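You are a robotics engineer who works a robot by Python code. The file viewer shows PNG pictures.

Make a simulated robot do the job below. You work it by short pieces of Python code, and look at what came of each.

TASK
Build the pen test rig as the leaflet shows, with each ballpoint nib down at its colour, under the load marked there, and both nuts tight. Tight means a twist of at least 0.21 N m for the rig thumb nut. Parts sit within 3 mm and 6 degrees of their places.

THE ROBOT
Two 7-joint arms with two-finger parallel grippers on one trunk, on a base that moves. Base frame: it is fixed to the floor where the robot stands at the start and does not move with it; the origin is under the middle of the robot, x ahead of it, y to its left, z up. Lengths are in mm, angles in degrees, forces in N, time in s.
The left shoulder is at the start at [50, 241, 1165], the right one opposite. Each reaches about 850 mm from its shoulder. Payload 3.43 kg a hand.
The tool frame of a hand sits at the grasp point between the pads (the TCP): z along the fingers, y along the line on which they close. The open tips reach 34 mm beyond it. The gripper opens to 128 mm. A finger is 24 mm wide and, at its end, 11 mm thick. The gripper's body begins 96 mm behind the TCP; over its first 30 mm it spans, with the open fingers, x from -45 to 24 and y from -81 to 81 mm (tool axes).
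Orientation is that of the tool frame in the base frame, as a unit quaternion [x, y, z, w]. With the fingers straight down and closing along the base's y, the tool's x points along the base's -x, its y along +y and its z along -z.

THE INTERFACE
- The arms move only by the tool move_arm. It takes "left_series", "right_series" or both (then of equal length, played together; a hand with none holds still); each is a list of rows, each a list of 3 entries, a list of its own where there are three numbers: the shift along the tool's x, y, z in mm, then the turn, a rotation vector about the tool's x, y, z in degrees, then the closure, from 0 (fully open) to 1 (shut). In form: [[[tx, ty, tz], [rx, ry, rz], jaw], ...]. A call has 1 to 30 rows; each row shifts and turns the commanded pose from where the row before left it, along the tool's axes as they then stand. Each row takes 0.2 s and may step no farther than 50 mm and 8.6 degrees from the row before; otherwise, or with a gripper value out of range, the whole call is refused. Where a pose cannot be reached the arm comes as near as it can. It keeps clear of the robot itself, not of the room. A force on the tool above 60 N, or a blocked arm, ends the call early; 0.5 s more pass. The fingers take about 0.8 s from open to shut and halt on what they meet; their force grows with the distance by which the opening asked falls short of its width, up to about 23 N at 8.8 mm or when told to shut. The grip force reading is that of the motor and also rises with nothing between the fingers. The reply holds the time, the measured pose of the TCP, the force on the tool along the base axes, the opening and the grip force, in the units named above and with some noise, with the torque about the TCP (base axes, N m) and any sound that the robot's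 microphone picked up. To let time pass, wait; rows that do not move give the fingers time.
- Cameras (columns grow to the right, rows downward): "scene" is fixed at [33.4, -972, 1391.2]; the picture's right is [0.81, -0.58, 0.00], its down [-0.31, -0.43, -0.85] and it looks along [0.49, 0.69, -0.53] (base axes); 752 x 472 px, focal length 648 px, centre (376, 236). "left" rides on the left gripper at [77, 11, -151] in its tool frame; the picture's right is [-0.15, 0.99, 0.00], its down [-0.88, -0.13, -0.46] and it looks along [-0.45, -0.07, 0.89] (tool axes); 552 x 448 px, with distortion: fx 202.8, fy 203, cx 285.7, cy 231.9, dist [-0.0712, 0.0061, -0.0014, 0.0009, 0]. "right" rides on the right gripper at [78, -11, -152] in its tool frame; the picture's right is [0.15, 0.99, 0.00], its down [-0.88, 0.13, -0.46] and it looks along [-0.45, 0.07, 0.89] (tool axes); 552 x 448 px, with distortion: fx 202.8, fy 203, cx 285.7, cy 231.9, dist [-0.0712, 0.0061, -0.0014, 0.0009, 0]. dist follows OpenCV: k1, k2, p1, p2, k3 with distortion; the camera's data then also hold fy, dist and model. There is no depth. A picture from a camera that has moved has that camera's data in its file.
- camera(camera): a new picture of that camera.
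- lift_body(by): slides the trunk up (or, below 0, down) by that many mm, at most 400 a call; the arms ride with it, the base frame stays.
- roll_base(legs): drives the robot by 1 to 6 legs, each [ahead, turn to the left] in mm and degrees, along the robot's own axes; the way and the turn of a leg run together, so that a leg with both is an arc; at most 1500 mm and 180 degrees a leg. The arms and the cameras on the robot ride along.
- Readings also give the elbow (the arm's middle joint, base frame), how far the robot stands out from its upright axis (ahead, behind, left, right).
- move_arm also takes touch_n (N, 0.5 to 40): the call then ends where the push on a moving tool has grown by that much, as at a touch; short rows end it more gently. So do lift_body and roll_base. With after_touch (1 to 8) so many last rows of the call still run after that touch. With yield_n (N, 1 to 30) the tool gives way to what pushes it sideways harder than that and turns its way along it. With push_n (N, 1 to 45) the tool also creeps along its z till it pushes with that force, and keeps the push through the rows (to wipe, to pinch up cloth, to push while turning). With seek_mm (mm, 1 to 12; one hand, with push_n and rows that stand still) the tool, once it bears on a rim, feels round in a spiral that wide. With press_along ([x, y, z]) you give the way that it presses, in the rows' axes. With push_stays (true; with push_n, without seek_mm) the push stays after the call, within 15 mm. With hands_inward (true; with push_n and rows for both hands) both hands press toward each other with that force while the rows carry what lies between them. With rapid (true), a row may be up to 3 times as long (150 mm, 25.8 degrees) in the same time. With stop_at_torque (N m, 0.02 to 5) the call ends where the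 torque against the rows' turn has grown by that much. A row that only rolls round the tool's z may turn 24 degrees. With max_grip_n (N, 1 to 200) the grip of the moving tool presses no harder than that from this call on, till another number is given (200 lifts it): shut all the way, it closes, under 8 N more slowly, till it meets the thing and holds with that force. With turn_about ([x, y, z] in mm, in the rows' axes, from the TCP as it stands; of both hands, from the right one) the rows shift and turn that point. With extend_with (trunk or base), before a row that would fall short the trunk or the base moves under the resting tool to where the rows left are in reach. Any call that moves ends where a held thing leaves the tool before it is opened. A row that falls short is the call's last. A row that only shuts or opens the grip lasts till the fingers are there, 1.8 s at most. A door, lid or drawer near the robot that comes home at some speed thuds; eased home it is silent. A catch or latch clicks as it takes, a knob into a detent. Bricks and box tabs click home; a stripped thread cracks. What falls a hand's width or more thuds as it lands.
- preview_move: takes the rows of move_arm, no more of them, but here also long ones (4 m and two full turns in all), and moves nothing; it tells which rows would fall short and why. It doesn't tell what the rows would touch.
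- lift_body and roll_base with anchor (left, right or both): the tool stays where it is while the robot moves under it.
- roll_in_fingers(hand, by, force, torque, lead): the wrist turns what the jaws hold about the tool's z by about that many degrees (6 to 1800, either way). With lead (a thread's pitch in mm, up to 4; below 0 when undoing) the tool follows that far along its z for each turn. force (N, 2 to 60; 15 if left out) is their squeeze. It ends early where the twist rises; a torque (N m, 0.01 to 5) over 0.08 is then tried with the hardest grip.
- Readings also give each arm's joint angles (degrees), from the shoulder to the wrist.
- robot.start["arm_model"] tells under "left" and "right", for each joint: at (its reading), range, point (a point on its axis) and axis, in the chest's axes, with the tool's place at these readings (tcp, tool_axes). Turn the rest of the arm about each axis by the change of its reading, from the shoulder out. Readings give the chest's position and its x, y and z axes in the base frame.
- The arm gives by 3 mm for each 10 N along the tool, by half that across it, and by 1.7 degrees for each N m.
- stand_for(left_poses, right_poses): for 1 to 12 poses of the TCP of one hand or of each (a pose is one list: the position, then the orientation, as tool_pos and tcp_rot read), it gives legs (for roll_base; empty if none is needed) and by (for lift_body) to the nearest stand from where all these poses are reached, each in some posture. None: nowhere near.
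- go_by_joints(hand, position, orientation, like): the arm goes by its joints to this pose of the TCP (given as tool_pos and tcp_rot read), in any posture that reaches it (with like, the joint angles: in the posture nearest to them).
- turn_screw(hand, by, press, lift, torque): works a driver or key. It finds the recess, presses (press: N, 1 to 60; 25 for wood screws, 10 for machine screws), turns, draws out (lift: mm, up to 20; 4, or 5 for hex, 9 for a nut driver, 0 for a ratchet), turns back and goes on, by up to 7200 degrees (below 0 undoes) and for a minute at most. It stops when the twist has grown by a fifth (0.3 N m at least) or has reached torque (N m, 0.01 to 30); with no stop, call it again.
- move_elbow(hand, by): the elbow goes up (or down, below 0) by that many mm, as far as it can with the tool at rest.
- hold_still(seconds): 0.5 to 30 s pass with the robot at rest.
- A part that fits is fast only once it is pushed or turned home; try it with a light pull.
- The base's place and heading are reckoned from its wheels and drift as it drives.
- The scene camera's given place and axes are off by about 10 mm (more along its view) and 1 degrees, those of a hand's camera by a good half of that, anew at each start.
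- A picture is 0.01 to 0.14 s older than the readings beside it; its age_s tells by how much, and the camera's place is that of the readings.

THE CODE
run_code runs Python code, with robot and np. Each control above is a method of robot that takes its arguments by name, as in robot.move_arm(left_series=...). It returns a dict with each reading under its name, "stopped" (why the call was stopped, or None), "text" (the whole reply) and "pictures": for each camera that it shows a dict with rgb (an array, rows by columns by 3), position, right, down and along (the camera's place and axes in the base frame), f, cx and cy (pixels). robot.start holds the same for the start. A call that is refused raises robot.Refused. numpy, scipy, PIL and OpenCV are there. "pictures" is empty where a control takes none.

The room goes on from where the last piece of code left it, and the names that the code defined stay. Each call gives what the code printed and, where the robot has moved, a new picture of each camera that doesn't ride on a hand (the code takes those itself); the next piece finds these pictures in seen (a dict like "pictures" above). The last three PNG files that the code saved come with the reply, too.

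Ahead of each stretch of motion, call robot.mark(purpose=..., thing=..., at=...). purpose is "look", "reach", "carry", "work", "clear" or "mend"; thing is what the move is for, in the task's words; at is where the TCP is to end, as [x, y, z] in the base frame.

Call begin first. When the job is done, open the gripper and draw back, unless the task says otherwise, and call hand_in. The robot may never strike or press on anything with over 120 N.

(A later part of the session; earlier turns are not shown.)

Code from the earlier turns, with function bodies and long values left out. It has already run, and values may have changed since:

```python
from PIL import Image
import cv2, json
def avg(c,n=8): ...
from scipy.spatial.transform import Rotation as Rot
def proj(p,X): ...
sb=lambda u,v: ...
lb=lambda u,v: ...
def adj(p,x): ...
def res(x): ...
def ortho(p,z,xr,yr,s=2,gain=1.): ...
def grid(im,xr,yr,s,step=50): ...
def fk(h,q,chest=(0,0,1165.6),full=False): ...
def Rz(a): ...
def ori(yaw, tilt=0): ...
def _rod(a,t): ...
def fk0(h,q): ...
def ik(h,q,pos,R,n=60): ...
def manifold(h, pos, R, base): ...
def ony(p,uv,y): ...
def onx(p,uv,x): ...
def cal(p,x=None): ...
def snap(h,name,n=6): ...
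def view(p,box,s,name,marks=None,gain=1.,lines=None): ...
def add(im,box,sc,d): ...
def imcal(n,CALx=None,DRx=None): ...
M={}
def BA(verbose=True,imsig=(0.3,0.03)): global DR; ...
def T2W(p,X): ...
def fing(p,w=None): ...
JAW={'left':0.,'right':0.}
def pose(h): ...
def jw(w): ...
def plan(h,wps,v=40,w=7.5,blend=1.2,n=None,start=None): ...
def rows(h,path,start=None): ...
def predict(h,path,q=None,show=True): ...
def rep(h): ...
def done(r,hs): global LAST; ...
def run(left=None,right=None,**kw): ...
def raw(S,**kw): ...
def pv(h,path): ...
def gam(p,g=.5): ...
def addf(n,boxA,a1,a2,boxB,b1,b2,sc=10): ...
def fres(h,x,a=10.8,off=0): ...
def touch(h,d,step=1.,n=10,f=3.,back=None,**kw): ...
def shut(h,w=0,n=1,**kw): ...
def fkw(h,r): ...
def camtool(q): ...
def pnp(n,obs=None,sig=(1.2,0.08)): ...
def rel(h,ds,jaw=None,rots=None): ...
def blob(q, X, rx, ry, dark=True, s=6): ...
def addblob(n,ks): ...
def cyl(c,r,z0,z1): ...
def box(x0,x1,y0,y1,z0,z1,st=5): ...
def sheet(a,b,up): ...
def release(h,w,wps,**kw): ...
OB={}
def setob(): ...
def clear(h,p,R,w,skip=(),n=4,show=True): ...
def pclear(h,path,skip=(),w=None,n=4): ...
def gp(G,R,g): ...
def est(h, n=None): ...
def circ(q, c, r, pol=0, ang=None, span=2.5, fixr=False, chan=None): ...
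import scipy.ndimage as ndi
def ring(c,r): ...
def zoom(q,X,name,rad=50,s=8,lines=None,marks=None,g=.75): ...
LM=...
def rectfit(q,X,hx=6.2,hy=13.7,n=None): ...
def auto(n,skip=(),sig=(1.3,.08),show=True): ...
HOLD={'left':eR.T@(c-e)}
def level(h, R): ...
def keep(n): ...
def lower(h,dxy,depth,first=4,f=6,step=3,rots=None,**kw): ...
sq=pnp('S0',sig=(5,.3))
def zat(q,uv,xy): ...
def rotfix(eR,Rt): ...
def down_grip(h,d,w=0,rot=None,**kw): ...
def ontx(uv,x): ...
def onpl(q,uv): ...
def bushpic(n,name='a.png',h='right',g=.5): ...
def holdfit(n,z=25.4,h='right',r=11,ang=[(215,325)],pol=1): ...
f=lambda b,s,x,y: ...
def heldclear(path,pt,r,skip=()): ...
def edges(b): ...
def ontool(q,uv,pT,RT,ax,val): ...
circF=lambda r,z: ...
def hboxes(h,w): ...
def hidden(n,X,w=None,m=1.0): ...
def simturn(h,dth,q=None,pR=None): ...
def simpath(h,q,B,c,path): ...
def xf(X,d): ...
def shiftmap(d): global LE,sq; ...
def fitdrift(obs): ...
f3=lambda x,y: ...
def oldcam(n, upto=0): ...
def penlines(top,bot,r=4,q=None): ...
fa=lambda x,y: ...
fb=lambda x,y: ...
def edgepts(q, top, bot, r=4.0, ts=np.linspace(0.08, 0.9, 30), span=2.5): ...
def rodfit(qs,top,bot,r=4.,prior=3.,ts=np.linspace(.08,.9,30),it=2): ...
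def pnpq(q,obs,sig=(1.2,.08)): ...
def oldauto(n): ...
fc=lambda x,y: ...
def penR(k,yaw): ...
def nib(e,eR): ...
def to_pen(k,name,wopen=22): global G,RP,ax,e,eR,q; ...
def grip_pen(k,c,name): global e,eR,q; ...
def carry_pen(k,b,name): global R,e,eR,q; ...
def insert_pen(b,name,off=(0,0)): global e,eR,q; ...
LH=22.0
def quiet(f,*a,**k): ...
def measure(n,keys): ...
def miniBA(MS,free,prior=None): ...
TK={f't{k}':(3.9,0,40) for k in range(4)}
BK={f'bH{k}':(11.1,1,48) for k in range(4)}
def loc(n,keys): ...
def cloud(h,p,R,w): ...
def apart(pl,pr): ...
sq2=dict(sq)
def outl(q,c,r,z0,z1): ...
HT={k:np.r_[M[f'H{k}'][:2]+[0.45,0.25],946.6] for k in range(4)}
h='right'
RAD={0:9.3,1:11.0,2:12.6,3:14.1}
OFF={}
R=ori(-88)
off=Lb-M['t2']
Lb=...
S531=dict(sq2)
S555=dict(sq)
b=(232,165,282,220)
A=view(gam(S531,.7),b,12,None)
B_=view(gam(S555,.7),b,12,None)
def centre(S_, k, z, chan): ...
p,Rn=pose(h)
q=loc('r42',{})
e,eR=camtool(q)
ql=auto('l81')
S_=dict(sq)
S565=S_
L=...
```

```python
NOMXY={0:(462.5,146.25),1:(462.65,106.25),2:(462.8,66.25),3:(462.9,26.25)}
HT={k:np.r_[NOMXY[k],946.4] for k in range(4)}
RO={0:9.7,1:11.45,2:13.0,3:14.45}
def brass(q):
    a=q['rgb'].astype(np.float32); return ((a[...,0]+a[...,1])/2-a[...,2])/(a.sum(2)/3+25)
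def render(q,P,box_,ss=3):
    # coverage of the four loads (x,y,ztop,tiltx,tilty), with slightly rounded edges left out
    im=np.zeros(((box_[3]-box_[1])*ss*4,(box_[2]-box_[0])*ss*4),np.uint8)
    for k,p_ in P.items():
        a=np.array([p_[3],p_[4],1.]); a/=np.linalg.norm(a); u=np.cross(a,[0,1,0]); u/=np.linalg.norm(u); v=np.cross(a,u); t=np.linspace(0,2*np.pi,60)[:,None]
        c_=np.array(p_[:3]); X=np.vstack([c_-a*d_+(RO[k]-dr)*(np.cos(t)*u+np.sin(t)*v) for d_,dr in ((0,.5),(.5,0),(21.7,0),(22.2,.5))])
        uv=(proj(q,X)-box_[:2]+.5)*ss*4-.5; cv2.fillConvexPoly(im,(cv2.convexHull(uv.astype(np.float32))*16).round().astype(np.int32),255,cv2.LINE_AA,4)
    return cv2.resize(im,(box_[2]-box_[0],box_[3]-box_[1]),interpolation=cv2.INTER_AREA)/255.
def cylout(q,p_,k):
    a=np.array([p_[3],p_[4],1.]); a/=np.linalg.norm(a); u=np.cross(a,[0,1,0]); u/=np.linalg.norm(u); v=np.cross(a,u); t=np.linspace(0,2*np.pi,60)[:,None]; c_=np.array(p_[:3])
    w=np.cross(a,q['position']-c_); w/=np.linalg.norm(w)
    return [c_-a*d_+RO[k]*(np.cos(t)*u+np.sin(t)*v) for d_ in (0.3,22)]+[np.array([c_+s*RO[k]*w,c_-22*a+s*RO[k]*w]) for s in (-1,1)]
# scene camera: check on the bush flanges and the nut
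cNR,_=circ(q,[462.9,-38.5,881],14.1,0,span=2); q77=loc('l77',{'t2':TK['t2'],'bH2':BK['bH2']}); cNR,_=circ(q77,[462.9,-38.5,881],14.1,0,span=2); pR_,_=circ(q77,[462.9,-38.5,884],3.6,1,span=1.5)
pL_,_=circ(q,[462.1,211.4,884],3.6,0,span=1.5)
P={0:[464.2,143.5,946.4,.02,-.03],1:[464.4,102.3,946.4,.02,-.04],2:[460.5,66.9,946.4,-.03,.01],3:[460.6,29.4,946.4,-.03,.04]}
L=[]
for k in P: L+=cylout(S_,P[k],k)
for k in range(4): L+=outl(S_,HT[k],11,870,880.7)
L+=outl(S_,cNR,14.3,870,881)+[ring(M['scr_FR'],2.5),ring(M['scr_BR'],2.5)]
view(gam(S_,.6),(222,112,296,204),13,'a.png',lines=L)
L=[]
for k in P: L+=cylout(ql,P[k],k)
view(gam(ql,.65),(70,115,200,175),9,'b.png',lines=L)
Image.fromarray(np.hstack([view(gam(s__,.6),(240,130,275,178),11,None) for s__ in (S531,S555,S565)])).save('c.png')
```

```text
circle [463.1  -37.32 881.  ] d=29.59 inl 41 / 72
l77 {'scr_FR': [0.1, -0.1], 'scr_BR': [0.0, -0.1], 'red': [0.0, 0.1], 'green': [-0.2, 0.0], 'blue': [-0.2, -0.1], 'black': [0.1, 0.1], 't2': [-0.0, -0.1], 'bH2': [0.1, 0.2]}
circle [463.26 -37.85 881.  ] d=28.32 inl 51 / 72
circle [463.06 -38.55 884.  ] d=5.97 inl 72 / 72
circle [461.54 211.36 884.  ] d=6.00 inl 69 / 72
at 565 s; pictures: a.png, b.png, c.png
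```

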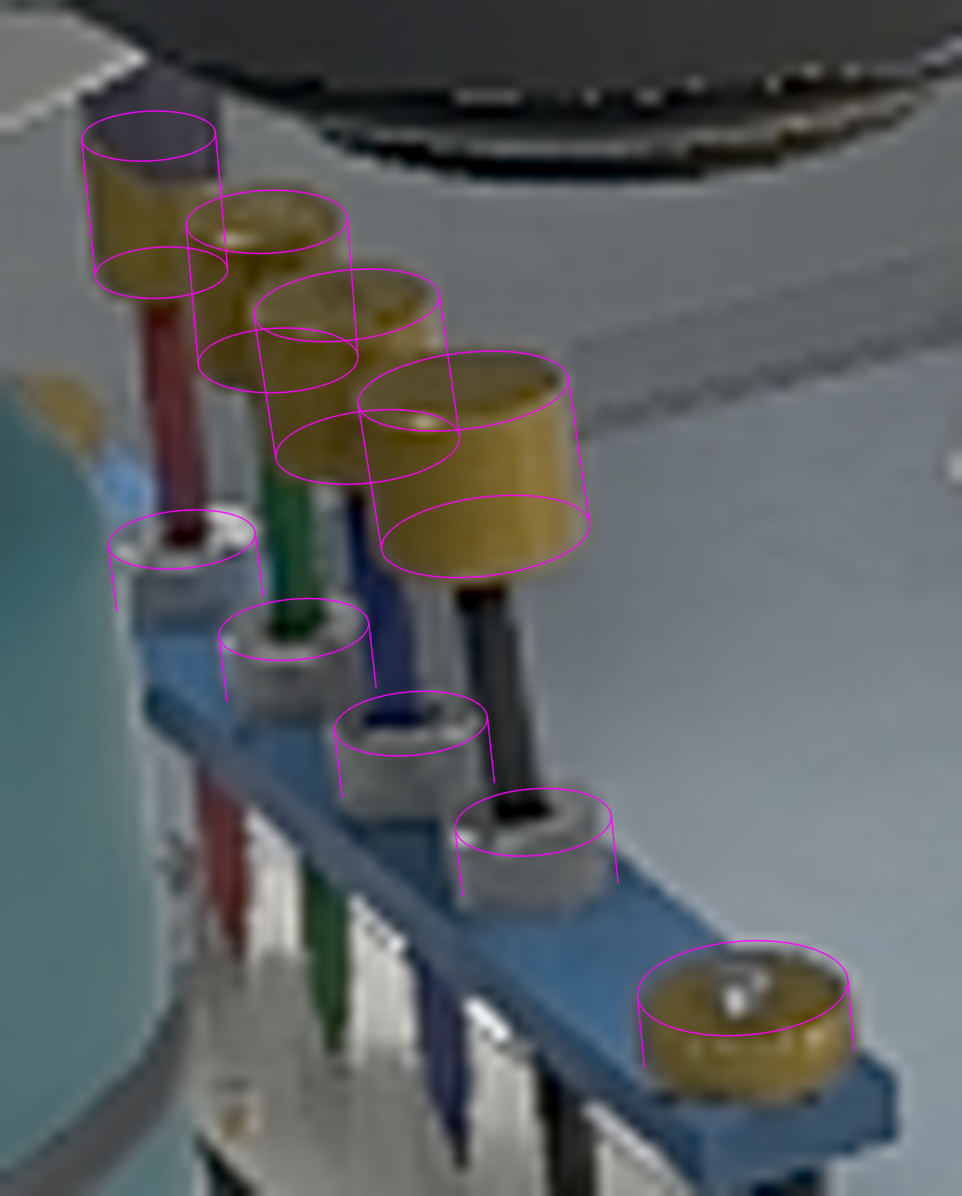

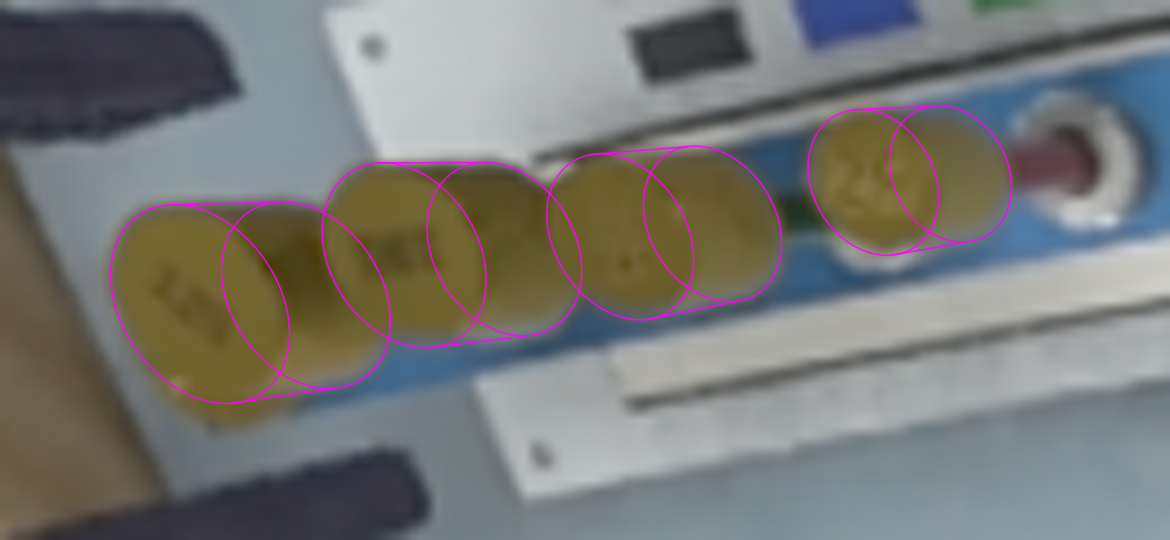

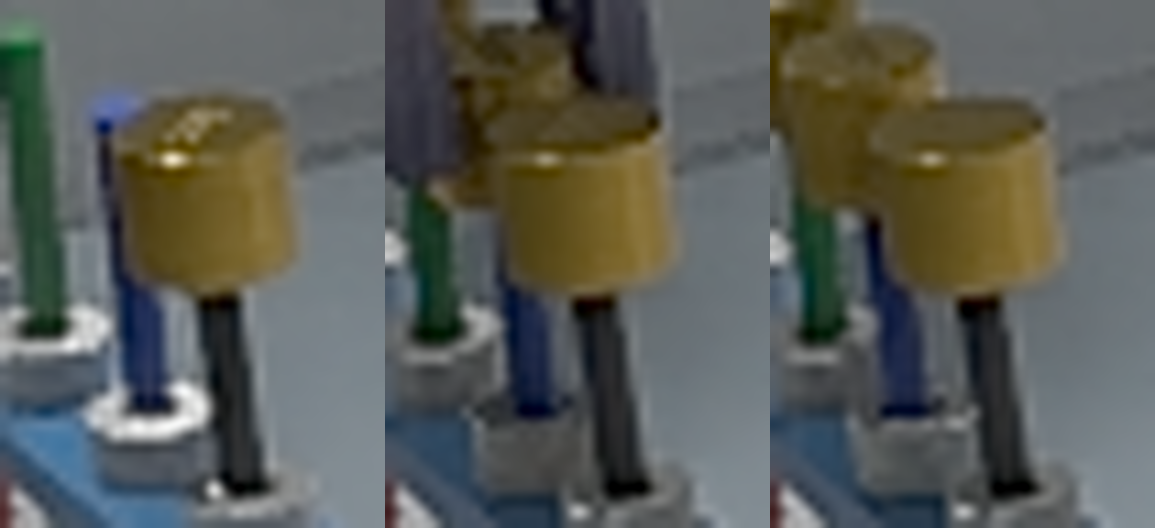

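```python
LP={0:np.array([464.2,143.5,946.4]),1:np.array([464.4,102.3,946.4]),2:np.array([460.4,66.9,946.4]),3:np.array([460.3,29.3,946.4])}
M['pRtip']=np.array([462.95,-38.5,884.]); M['pLtip']=np.array([461.75,211.45,884.]); LM['pRtip']=(3.0,1); LM['pLtip']=(3.0,1)
R=ori(-89); p,Rn=pose(h); G=gp(LP[3],R,[0,0,20])
pa=plan(h,[(G+[0,0,38],R,44,25),(G+[0,0,12],R,44,18),(G,R,44,10)]); predict(h,pa); pclear(h,pa,skip=('p3',))
robot.mark(purpose='mend',thing='125 g load',at=G.tolist())
run(right=pa)
snap(h,'r43'); q=loc('r43',{}); e,eR=camtool(q); print(e,rotfix(eR,R),est(h,'r43')[0])
for k in range(4):
    c_,_=circ(q,LP[k],RAD[k]+(.4 if k in(1,2) else 0),0,span=2); print(k,c_-HT[k])
view(gam(q,.65),(225,40,345,260),5,'a.png',lines=[ring(c_,RAD[3])],marks=HT)
```

```text
right elbow end [ 557. -255. 1190.] ymax -230.0 zmin 1190.0 q end [ 84.   1. -87.  86. -96.  93.  22.] margin [ 82.  18.  60.  58.  68.  19. 150.]
path clear [('L3', (6.7, 'tip1', 3)), ('p2', (26.7, 'tip1', 4)), ('L1', (39.1, 'tip1', 0)), ('p1', (52.0, 'tip1', 0))]
right t=566.5 stop=None pos=[460.7  29.4 967. ] yaw=-88.70 tilt=-0.09 roll=-0.40 F=[0.4, 0.2, -0.6] T=[0.03, -0.02, 0.03] w=44.4 gf=0.0 elbow=[558.3, -257.1, 1189.5] q=[84.1, 1.1, -86.6, 86.1, -95.7, 92.7, 20.8] chestz=1220.7
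extra {"right joints allow a turn about the tool's z of": [150.0, -190.0]}
r43 cam in tool [  75.36  -10.58 -152.82] [-0.452, 0.0658, 0.8896]
r43 {'pRtip': [-0.1, -0.3], 'pLtip': [0.1, -0.1], 'red': [-0.0, 0.0], 'green': [-0.1, 0.1], 'blue': [-0.0, 0.2], 'black': [0.1, -0.0]}
[461.5   28.47 967.38] [-0.08 -0.41 -0.33] [461.52  28.09 967.21]
circle [464.31 143.75 946.4 ] d=18.42 inl 61 / 72
0 [ 1.81 -2.5   0.  ]
circle [464.07 102.53 946.4 ] d=21.62 inl 57 / 72
1 [ 1.42 -3.72  0.  ]
circle [459.92  66.67 946.4 ] d=26.11 inl 44 / 72
2 [-2.88  0.42  0.  ]
circle [459.89  28.48 946.4 ] d=28.11 inl 47 / 72
3 [-3.01  2.23  0.  ]
at 567 s; pictures: scene, a.png
```

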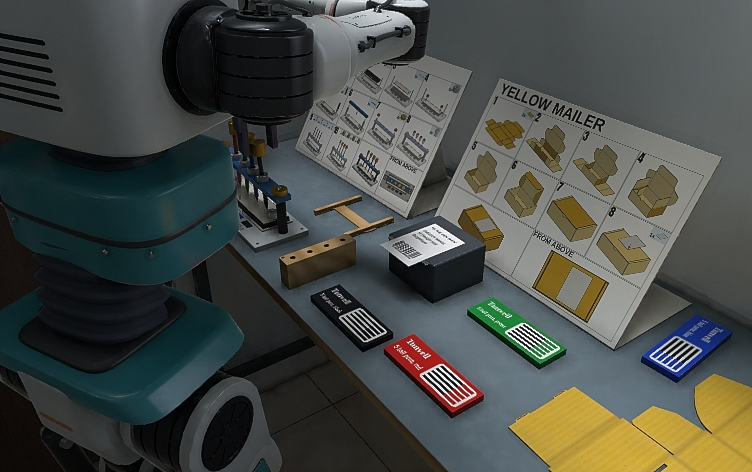

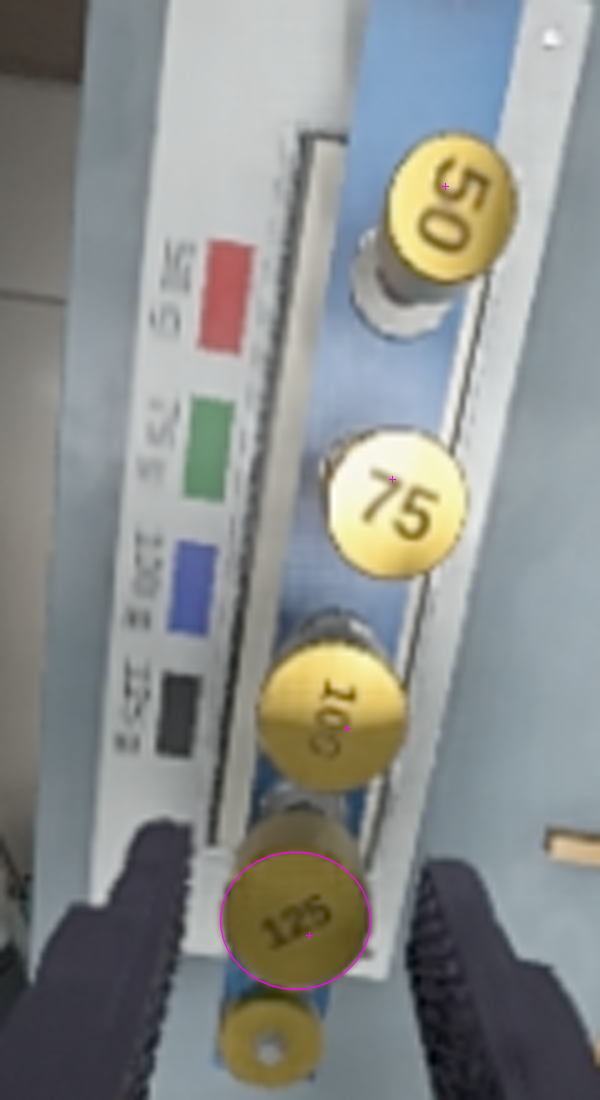

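```python
c3=c_.copy()
shut(h,0,max_grip_n=12)
snap(h,'r44'); q=loc('r44',{}); e,eR=camtool(q); print(e,rotfix(eR,R),est(h,'r44')[0])
c3,_=circ(q,[461.3,28.5,946.4],14.1,0,span=2); HOLD[h]=eR.T@(c3-e); print(HOLD[h])
tgt=np.array([464.06,25.23,947.9]); rot=np.array([1.8,0,0])+rotfix(eR,R)*[0,1,0]
R2=Rot.from_rotvec(np.radians(rot)).as_matrix()@eR; dd=gp(tgt,R2,HOLD[h])-e; print(dd,rot)
raw({h:rel(h,[dd*[.35,.35,1],dd*[.3,.3,0],dd*[.2,.2,0]],rots=[rot/2,rot/2])})
snap(h,'r45'); q=loc('r45',{}); e,eR=camtool(q); print(e,est(h,'r45')[0])
c3,_=circ(q,e+eR@HOLD[h],14.1,0,span=1.5); print('held at',c3-HT[3],e+eR@HOLD[h]-HT[3],'want',tgt-HT[3])
view(gam(q,.65),(245,130,335,260),8,'a.png',lines=[ring(c3,RAD[3]),ring(c3-[0,0,22],RO[3])],marks=HT)
```

```text
right t=567.9 stop=None pos=[459.6  29.3 966.5] yaw=-89.35 tilt=-0.00 roll=-0.49 F=[0.7, 0.3, 0.6] T=[0.0, 0.01, 0.0] w=28.4 gf=11.7 elbow=[558.3, -257.1, 1189.5] q=[84.1, 1.0, -86.6, 86.1, -95.7, 92.7, 21.3] chestz=1220.7
extra {"right joints allow a turn about the tool's z of": [150.0, -190.0]}
r44 cam in tool [  77.23  -11.53 -153.2 ] [-0.4502, 0.0676, 0.8903]
r44 {'pRtip': [-0.1, -0.5], 'pLtip': [0.2, -0.1], 'red': [0.0, 0.1], 'green': [-0.1, 0.1], 'blue': [-0.0, 0.3], 'black': [0.1, 0.0]}
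[461.08  28.91 967.56] [-0.08 -0.44  0.17] [460.27  28.86 967.  ]
circle [460.87  29.11 946.4 ] d=27.87 inl 46 / 72
[ 0.17 -0.05 21.16]
[ 3.03 -4.55  1.48] [ 1.8  -0.44  0.  ]
right t=568.8 stop=None pos=[464.2  26.1 968.1] yaw=-88.87 tilt=-1.54 roll=0.10 F=[0.2, -0.1, -1.4] T=[0.0, 0.0, -0.02] w=28.4 gf=10.8 elbow=[560.1, -265.7, 1192.7] q=[84.2, 2.8, -86.4, 88.7, -96.6, 91.7, 21.6] chestz=1220.7
extra {"right joints allow a turn about the tool's z of": [160.0, -190.0]}
r45 cam in tool [  77.2  -11.7 -153.6] [-0.4493, 0.0662, 0.8909]
r45 {'pRtip': [-0.1, -0.4], 'pLtip': [0.1, -0.0], 'red': [-0.0, 0.0], 'green': [-0.2, 0.1], 'blue': [0.0, 0.3], 'black': [0.1, 0.0]}
[463.81  25.49 968.84] [464.29  25.75 968.91]
circle [464.03  26.55 947.7 ] d=28.01 inl 48 / 72
held at [1.13 0.3  1.3 ] [0.87 0.03 1.3 ] want [ 1.16 -1.02  1.5 ]
at 569 s; pictures: scene, a.png
```

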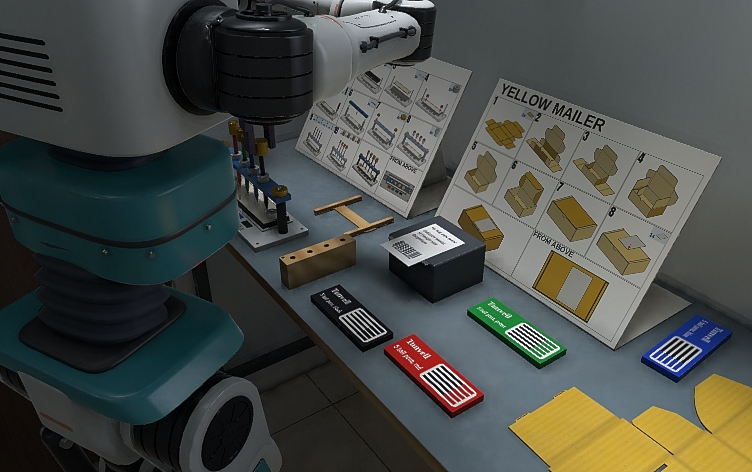

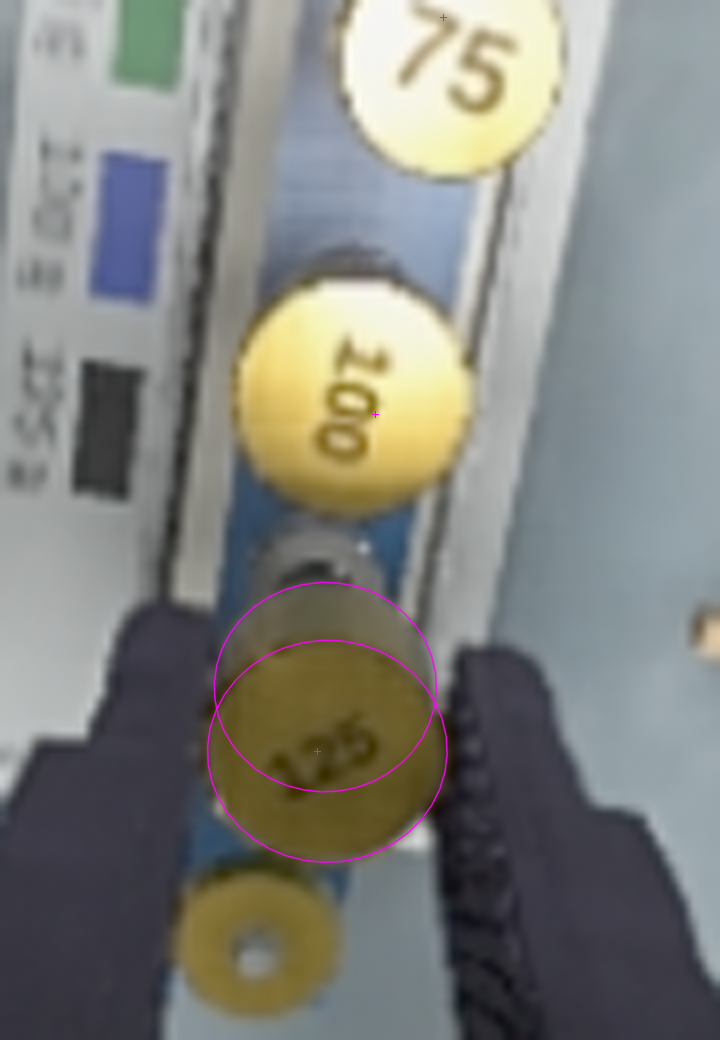

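```python
raw({h:rel(h,[[0.15,-1.15,0]])})
snap(h,'r46'); q=loc('r46',{}); e,eR=camtool(q)
c3,_=circ(q,e+eR@HOLD[h],14.1,0,span=1.5); off=.5*(c3+e+eR@HOLD[h])-HT[3]; print('held at',off)
if np.linalg.norm(off[:2]-[1.16,-1.0])<0.75:
    raw({h:rel(h,[[0,0,-1.2]])+[[[0,0,0],[0,0,0],JAW[h]],[[0,0,0],[0,0,0],jw(44)]]})
    for t_ in (4,8):
        done(robot.hold_still(seconds=t_),[])
        snap(h,'r47'); q,_=quiet(loc,'r47',{})
        for k,g_ in ((3,HT[3]+[1,-1,0]),(2,LP[2])):
            (c_,r_),tx=quiet(circ,q,g_,RAD[k]+(.4 if k==2 else 0),0,span=3); print(k,(c_-HT[k]).round(2),tx.strip()[-22:])
            if k==3: c3=c_
view(gam(q,.65),(245,130,335,260),8,'a.png',lines=[ring(c3,RAD[3]),ring(c3-[0,0,22],RO[3])],marks=HT)
```

```text
right t=569.2 stop=None pos=[464.2  24.9 968.4] yaw=-88.87 tilt=-1.54 roll=0.10 F=[0.3, 0.8, -2.0] T=[-0.01, 0.0, 0.0] w=28.4 gf=10.6 elbow=[560.6, -263.8, 1192.4] q=[84.1, 3.1, -86.4, 89.1, -96.6, 91.7, 21.7] chestz=1220.7
extra {"right joints allow a turn about the tool's z of": [160.0, -190.0]}
r46 cam in tool [  77.33  -12.79 -153.9 ] [-0.4508, 0.0676, 0.89]
r46 {'pRtip': [-0.1, -0.4], 'pLtip': [0.2, -0.0], 'red': [-0.0, 0.0], 'green': [-0.1, 0.0], 'blue': [-0.0, 0.3], 'black': [0.1, -0.0]}
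circle [464.3   25.28 947.87] d=27.95 inl 47 / 72
held at [ 1.3  -1.1   1.47]
right t=570.3 stop=None pos=[463.9  24.2 967.2] yaw=-88.87 tilt=-1.54 roll=0.10 F=[-0.3, -0.5, 0.7] T=[0.0, 0.03, 0.0] w=44.3 gf=0.1 elbow=[561.9, -268.5, 1186.4] q=[84.0, 3.1, -86.5, 89.0, -96.6, 91.6, 21.7] chestz=1220.7
extra {"right joints allow a turn about the tool's z of": [160.0, -190.0]}
r47 cam in tool [  77.91  -12.78 -153.18] [-0.4505, 0.0664, 0.8902]
3 [ 0.7 -0.9  0. ]  ] d=29.17 inl 44 / 72
2 [-2.79  1.35  0.  ]  ] d=25.10 inl 64 / 72
r47 cam in tool [  77.91  -12.78 -153.18] [-0.4506, 0.0664, 0.8902]
3 [ 0.68 -0.9   0.  ]  ] d=29.20 inl 43 / 72
2 [-2.8   1.33  0.  ]  ] d=25.10 inl 65 / 72
at 582 s; pictures: scene, a.png
```

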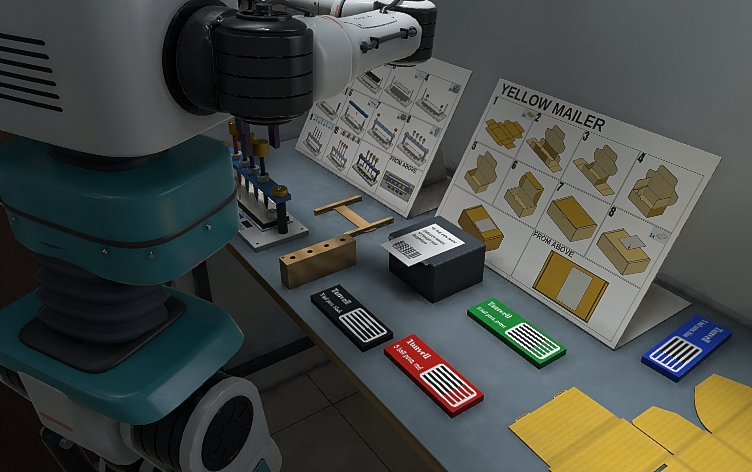

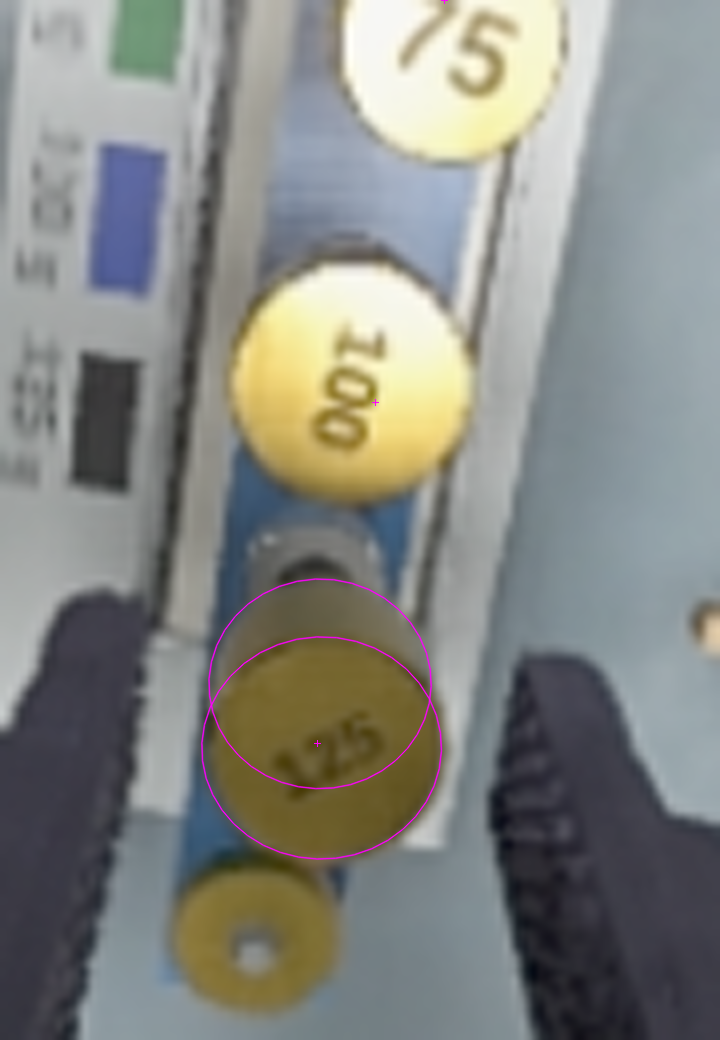

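```python
OB['L3']=cyl(HT[3]+[1.2,-1,0],14.6,924,947.5); OB['L2']=cyl(LP[2],13,924,947.5); OB['L1']=cyl(LP[1],11.5,924,947.5); OB['L0']=cyl(LP[0],9.8,924,947.5)
RT={0:9.2,1:10.9,2:12.6,3:14.05}
def seeall(q,ks=range(4),span=2.2):
    for k in ks:
        (c_,r_),tx=quiet(circ,q,LP[k],RT[k],0,span=span); LP[k]=c_; print('load',k,(c_-HT[k]).round(2)[:2],'|%.2f|'%np.linalg.norm((c_-HT[k])[:2]),tx.strip()[-20:])
def step_to(k,name,w,yaw):
    global q,e,eR,R
    R=ori(yaw); p,Rn=pose(h); G=gp(LP[k],R,[0,0,20])
    pa=plan(h,[(np.r_[p[:2],G[2]+27],Rn,JAW_W,16),(G+[0,0,27],R,w,25),(G+[0,0,9],R,w,16),(G,R,w,9)],blend=.8); predict(h,pa); pclear(h,pa,skip=('p0','p1','p2','p3'),n=3)
    robot.mark(purpose='mend',thing=f'{50+25*k} g load',at=G.tolist())
    run(**{h:pa}); snap(h,name); q=loc(name,{}); e,eR=camtool(q); print(e,rotfix(eR,R),est(h,name)[0])
LP[3]=HT[3]+[1.2,-1,0]; LP[2]=HT[2]+[-2.8,1.0,0]; JAW_W=44
step_to(2,'r48',40,-89); seeall(q,(0,1,2,3))
view(gam(q,.65),(225,70,345,290),5,'a.png',lines=[ring(LP[k],RT[k]) for k in range(4)],marks=HT)
```

```text
right elbow end [ 536. -224. 1194.] ymax -223.0 zmin 1194.0 q end [ 85.  -6. -87.  75. -96.  92.  17.] margin [ 83.  17.  60.  55.  68.  21. 150.]
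path clear [('L2', (6.6, 'tip1', 4)), ('L3', (7.2, 'tip1', 0)), ('L1', (16.0, 'tip1', 4))]
right t=584.5 stop=None pos=[460.   67.  965.6] yaw=-89.19 tilt=-0.16 roll=0.00 F=[-0.9, 0.9, -0.8] T=[0.02, 0.01, 0.02] w=40.5 gf=0.0 elbow=[538.0, -223.2, 1189.5] q=[84.9, -5.9, -87.1, 75.5, -95.9, 91.9, 17.5] chestz=1220.7
extra {"right joints allow a turn about the tool's z of": [160.0, -190.0]}
r48 cam in tool [  76.61  -11.82 -154.48] [-0.451, 0.0668, 0.89]
r48 {'nutLtop': [0.4, -0.2], 'pRtip': [-0.2, -0.8], 'pLtip': [0.0, 0.1], 'red': [-0.2, 0.0], 'green': [-0.1, 0.2], 'blue': [0.1, 0.2]}
[460.83  66.52 967.98] [-0.21 -0.04 -0.  ] [460.43  66.3  966.92]
load 0 [ 1.85 -2.66] |3.24|  d=18.16 inl 72 / 72
load 1 [ 1.83 -3.83] |4.24|  d=22.65 inl 55 / 72
load 2 [-2.63  0.63] |2.71|  d=26.03 inl 40 / 72
load 3 [ 1.74 -2.32] |2.90|  d=27.91 inl 39 / 72
at 585 s; pictures: scene, a.png
```

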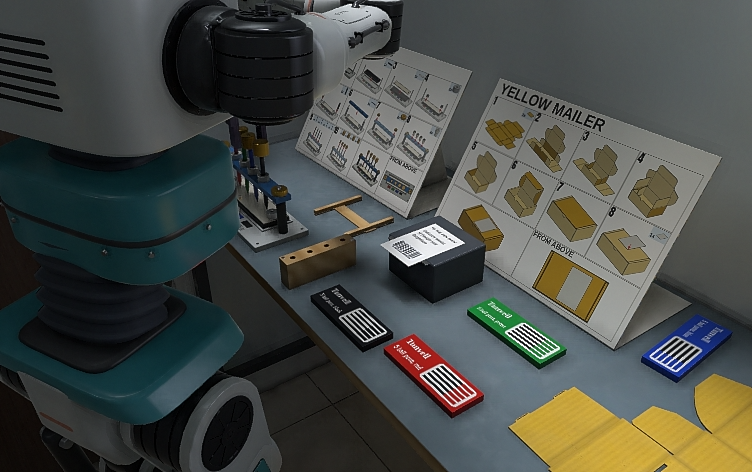

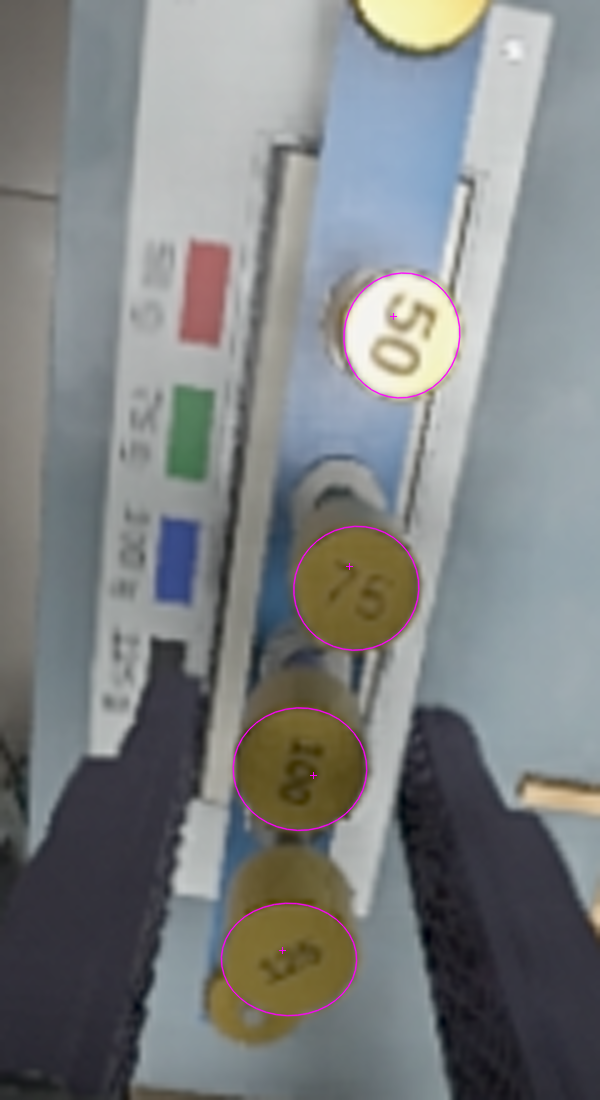

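```python
def lever(k,want,name,tiltfix):
    global q,e,eR
    shut(h,0,max_grip_n=12)
    snap(h,name+'a'); q,_=quiet(loc,name+'a',{}); e,eR=camtool(q); ez=.5*(e[2]+est(h,name+'a')[0][2])
    c_,_=circ(q,np.r_[e[0],LP[k][1],946.4+e[2]-ez],RT[k],0,span=2); HOLD[h]=eR.T@(c_-e); print('hold',HOLD[h],'at',c_-HT[k])
    tgt=HT[k]+np.r_[want,1.4+e[2]-ez]; rot=np.array([tiltfix,0,0])+rotfix(eR,R)*[0,1,0]
    R2=Rot.from_rotvec(np.radians(rot)).as_matrix()@eR; dd=gp(tgt,R2,HOLD[h])-e; print(dd,rot)
    raw({h:rel(h,[dd*[.35,.35,1],dd*[.35,.35,0],dd*[.2,.2,0]],rots=[rot/2,rot/2])})
    return held(k,name+'b',want)
def held(k,name,want):
    global q,e,eR
    snap(h,name); q,_=quiet(loc,name,{}); e,eR=camtool(q)
    c_,_=circ(q,e+eR@HOLD[h],RT[k],0,span=1.5); off=.5*(c_+e+eR@HOLD[h])-HT[k]; print('held at',off,'want',want,'z pic/est',e[2],est(h,name)[0][2])
    zoom(q,c_+[0,15,0],'a.png',rad=55,s=8,g=.65,lines=[ring(c_,RT[k])],marks=HT); return off
off=lever(2,np.array([1.45,-0.55]),'r49',0.7)
```

```text
right t=585.7 stop=None pos=[460.3  66.9 965.6] yaw=-89.19 tilt=-0.16 roll=0.00 F=[-0.5, -0.4, -0.6] T=[0.01, -0.01, -0.01] w=25.9 gf=11.3 elbow=[538.0, -223.2, 1189.5] q=[84.9, -5.9, -87.1, 75.5, -95.9, 91.9, 17.6] chestz=1220.7
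extra {"right joints allow a turn about the tool's z of": [160.0, -190.0]}
r49a cam in tool [  76.61  -11.82 -154.48] [-0.4509, 0.0668, 0.89]
circle [461.29  66.51 947.28] d=25.22 inl 41 / 72
hold [ 0.1   0.17 21.4 ] at [-1.51  0.26  0.88]
[ 2.95 -1.07  1.4 ] [ 0.7  -0.03  0.  ]
right t=586.7 stop=None pos=[461.9  65.7 968.9] yaw=-89.03 tilt=-0.81 roll=-0.16 F=[0.1, 0.8, -1.0] T=[-0.01, -0.02, 0.02] w=25.9 gf=10.7 elbow=[538.0, -230.9, 1194.6] q=[84.8, -5.1, -86.9, 76.3, -96.0, 91.4, 17.6] chestz=1220.7
extra {"right joints allow a turn about the tool's z of": [160.0, -190.0]}
r49b cam in tool [  77.26  -11.84 -151.49] [-0.4495, 0.0666, 0.8907]
circle [462.99  66.69 947.29] d=25.80 inl 43 / 72
held at [0.36 0.19 0.89] want [ 1.45 -0.55] z pic/est 968.6847703609824 968.2142146222226
box (np.int64(233), np.int64(154), np.int64(343), np.int64(264)) scale 8
at 587 s; pictures: scene, a.png
```

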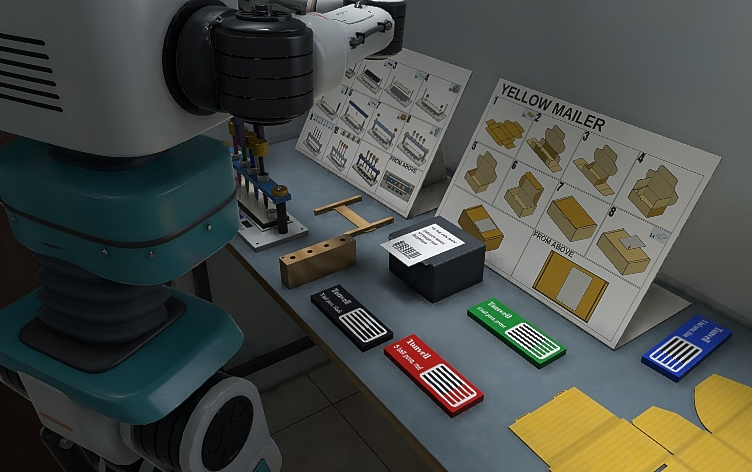

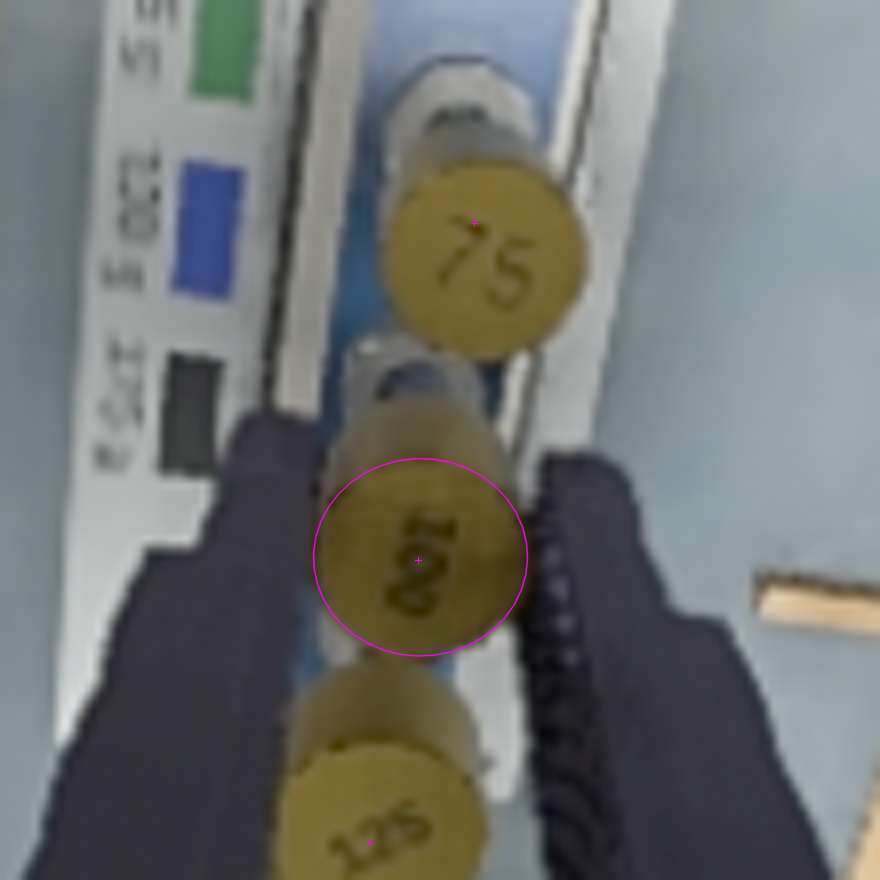

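```python
want=np.array([1.45,-0.55])
raw({h:rel(h,[np.r_[want-off[:2],0]])})
off=held(2,'r49c',want)
if np.linalg.norm(off[:2]-want)<0.75:
    raw({h:rel(h,[[0,0,-1.4]])+[[[0,0,0],[0,0,0],JAW[h]],[[0,0,0],[0,0,0],jw(40)]]})
    LP[2]=HT[2]+np.r_[want,0]; OB['L2']=cyl(LP[2],13,924,947.5); JAW_W=40
    step_to(1,'r50',36,-89); seeall(q,(0,1,2,3))
    view(gam(q,.65),(225,100,345,300),5,'a.png',lines=[ring(LP[k],RT[k]) for k in range(4)],marks=HT)
```

```text
right t=587.3 stop=None pos=[462.6  63.2 967.6] yaw=-89.03 tilt=-0.73 roll=-0.07 F=[-0.3, 0.0, -1.5] T=[0.0, 0.04, -0.02] w=25.9 gf=10.8 elbow=[539.5, -228.8, 1192.3] q=[84.8, -4.9, -86.9, 76.3, -96.0, 91.4, 17.4] chestz=1220.7
extra {"right joints allow a turn about the tool's z of": [160.0, -190.0]}
r49c cam in tool [  79.16  -11.19 -153.39] [-0.4493, 0.0658, 0.8911]
circle [463.72  65.93 947.89] d=25.70 inl 46 / 72
held at [ 1.16 -0.58  1.49] want [ 1.45 -0.55] z pic/est 969.2924799218118 967.9392217355208
box (np.int64(232), np.int64(153), np.int64(342), np.int64(263)) scale 8
right t=588.3 stop=None pos=[462.4  64.4 966. ] yaw=-89.03 tilt=-0.73 roll=-0.07 F=[0.4, -0.1, -0.1] T=[-0.03, -0.03, 0.0] w=40.5 gf=0.1 elbow=[539.5, -228.8, 1192.3] q=[84.7, -4.9, -87.0, 76.3, -96.1, 91.3, 17.4] chestz=1220.7
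extra {"right joints allow a turn about the tool's z of": [160.0, -190.0]}
right elbow end [ 511. -195. 1198.] ymax -194.0 zmin 1197.0 q end [ 85. -13. -87.  62. -96.  91.  12.] margin [ 82.  10.  60.  60.  68.  21. 154.]
path clear [('L2', (5.1, 'tip1', 0)), ('L1', (6.4, 'tip-1', 4)), ('L3', (18.8, 'tip1', 0))]
right t=590.2 stop=None pos=[466.4 102.  966.5] yaw=-89.19 tilt=-0.08 roll=0.08 F=[-0.2, 0.4, 0.2] T=[0.0, 0.0, -0.03] w=36.9 gf=0.0 elbow=[511.8, -196.5, 1196.2] q=[85.6, -13.1, -87.3, 62.1, -95.6, 91.1, 11.4] chestz=1220.7
extra {"right joints allow a turn about the tool's z of": [160.0, -180.0]}
r50 cam in tool [  78.58  -10.88 -152.81] [-0.4498, 0.0661, 0.8907]
r50 {'scr_FL': [0.0, 0.1], 'scr_BL': [-0.0, 0.1], 'nutLtop': [0.3, 0.1], 'pLtip': [0.0, -0.2], 'red': [-0.2, -0.0], 'green': [-0.1, 0.1]}
[467.65 102.66 968.61] [-0.16 -0.    0.01] [467.02 102.46 967.04]
load 0 [ 2.49 -3.69] |4.45|  d=19.63 inl 40 / 72
load 1 [ 1.86 -4.26] |4.65|  d=22.40 inl 54 / 72
load 2 [ 1.52 -0.65] |1.65|  d=25.15 inl 43 / 72
load 3 [1.07 1.1 ] |1.53|  d=28.02 inl 42 / 72
at 590 s; pictures: scene, a.png
```

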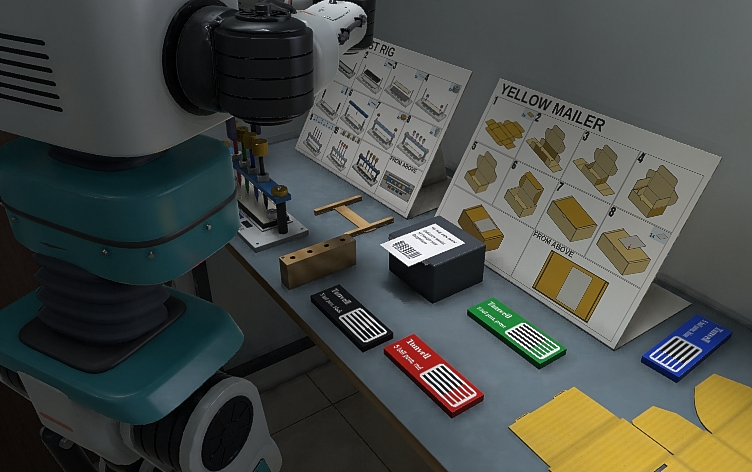

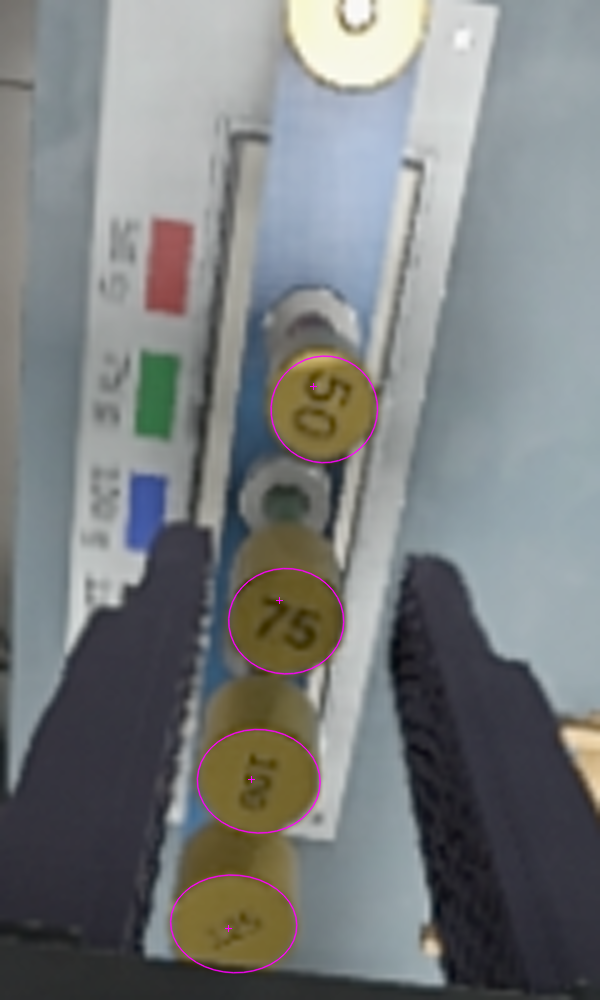

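```python
raw({h:rel(h,[[-3.0,0,0]])})
want=np.array([-1.0,1.25]); off=lever(1,want,'r51',-1.8)
if np.linalg.norm(off[:2]-want)>0.45:
    raw({h:rel(h,[np.r_[want-off[:2],0]])}); off=held(1,'r51c',want)
```

```text
right t=590.7 stop=None pos=[461.7 103.9 966.7] yaw=-89.19 tilt=-0.24 roll=-0.08 F=[-0.4, 1.1, -0.4] T=[-0.02, 0.0, 0.04] w=36.9 gf=0.1 elbow=[512.1, -198.0, 1196.5] q=[85.5, -13.3, -87.3, 62.4, -95.6, 91.1, 11.9] chestz=1220.7
extra {"right joints allow a turn about the tool's z of": [160.0, -180.0]}
right t=591.8 stop=None pos=[461.8 103.8 966.6] yaw=-89.19 tilt=-0.24 roll=-0.08 F=[0.0, 0.5, 0.1] T=[-0.01, -0.02, 0.03] w=22.5 gf=11.0 elbow=[512.1, -198.0, 1196.5] q=[85.5, -13.3, -87.3, 62.4, -95.6, 91.1, 11.9] chestz=1220.7
extra {"right joints allow a turn about the tool's z of": [160.0, -180.0]}
r51a cam in tool [  78.2    -9.92 -153.36] [-0.4523, 0.069, 0.8893]
circle [463.77 102.15 947.02] d=22.53 inl 45 / 72
hold [-1.24 -0.03 21.45] at [ 1.12 -4.1   0.62]
[-2.12  6.02  1.35] [-1.8  -0.01  0.  ]
right t=592.7 stop=None pos=[460.4 107.2 968.5] yaw=-89.19 tilt=1.70 roll=0.23 F=[-0.3, 0.0, 0.0] T=[-0.01, 0.01, -0.03] w=22.4 gf=11.6 elbow=[501.6, -184.1, 1199.1] q=[86.0, -16.3, -87.6, 57.7, -95.0, 92.6, 10.5] chestz=1220.7
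extra {"right joints allow a turn about the tool's z of": [160.0, -180.0]}
r51b cam in tool [  78.67  -10.42 -152.25] [-0.4487, 0.0651, 0.8912]
circle [461.59 106.51 948.6 ] d=22.47 inl 49 / 72
held at [-0.98  0.19  2.2 ] want [-1.    1.25] z pic/est 970.0022742862498 968.4277962242189
box (np.int64(232), np.int64(156), np.int64(342), np.int64(266)) scale 8
right t=593.1 stop=None pos=[459.5 109.1 970.4] yaw=-89.19 tilt=1.62 roll=0.15 F=[0.1, 0.1, -1.2] T=[0.01, 0.0, -0.01] w=22.4 gf=10.9 elbow=[494.6, -183.3, 1199.8] q=[86.1, -16.6, -87.5, 57.2, -94.9, 92.6, 10.2] chestz=1220.7
extra {"right joints allow a turn about the tool's z of": [160.0, -180.0]}
r51c cam in tool [  78.33  -11.34 -151.21] [-0.4521, 0.0662, 0.8895]
circle [461.1  108.25 949.08] d=22.51 inl 52 / 72
held at [-1.48  1.96  2.68] want [-1.    1.25] z pic/est 970.4859308122293 969.7949922334054
box (np.int64(232), np.int64(156), np.int64(342), np.int64(266)) scale 8
at 593 s; pictures: scene, a.png
```

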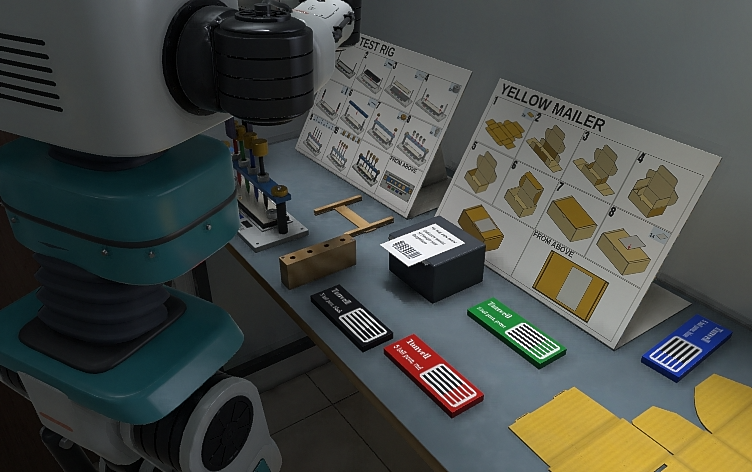

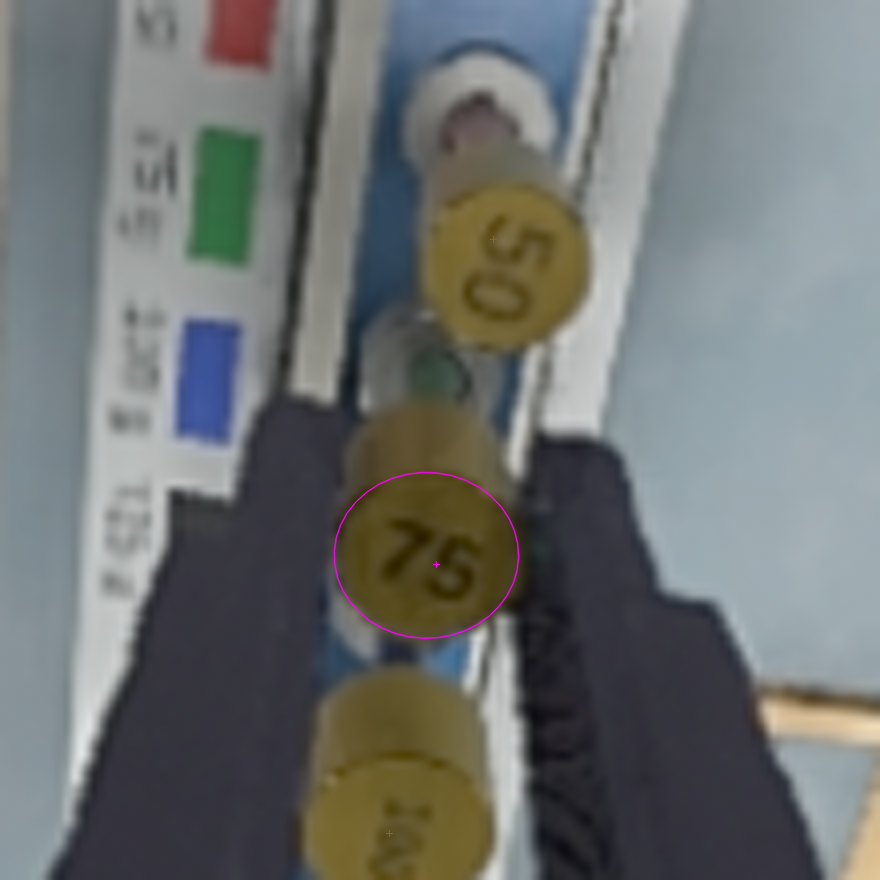

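```python
S593=dict(sq); S593['rgb']=avg('scene',16)['rgb']
for k,ch in ((0,(1,-.5,-.5)),(1,(-.5,1,-.5)),(2,(-.5,-.5,1))):
    for nm,S_ in (('531',S531),('565',S565),('593',S593)): print(k,nm,[centre(S_,k,z,ch) for z in (814,818,822,826,830,834,890,895,900,905)])
b=(232,165,282,220)
Image.fromarray(np.hstack([view(gam(S565,.7),b,12,None),view(gam(S593,.7),b,12,None)])).save('a.png')
```

```text
0 531 [0.89, 0.76, 0.66, 0.62, 0.81, 0.35, 0.78, 0.45, 0.19, 0.19]
0 565 [0.58, 0.68, 0.63, 0.56, 0.93, 0.53, 1.75, 0.99, 0.98, 1.18]
0 593 [0.6, 0.58, 0.6, 0.5, 0.88, 0.61, 1.8, 0.84, 0.81, 0.86]
1 531 [-1.42, -1.04, -1.11, -0.9, -0.91, -0.91, 0.11, 0.08, 0.07, -0.03]
1 565 [-1.42, -1.13, -1.18, -0.81, -0.8, -0.46, 1.04, 0.9, 1.04, 0.02]
1 593 [0.34, 0.26, 0.21, 0.11, 0.46, -0.27, -1.67, -2.14, -2.1, -2.41]
2 531 [-0.32, 0.12, 0.23, 0.16, 0.07, 0.52, -0.56, -0.25, -0.21, -1.64]
2 565 [-0.09, -0.23, -0.17, -0.45, -0.37, -0.07, -2.24, -2.53, -2.37, -4.17]
2 593 [-0.09, 0.22, 0.08, 0.27, 0.27, 0.3, -0.94, -0.3, -0.18, -1.26]
at 593 s; pictures: a.png
```

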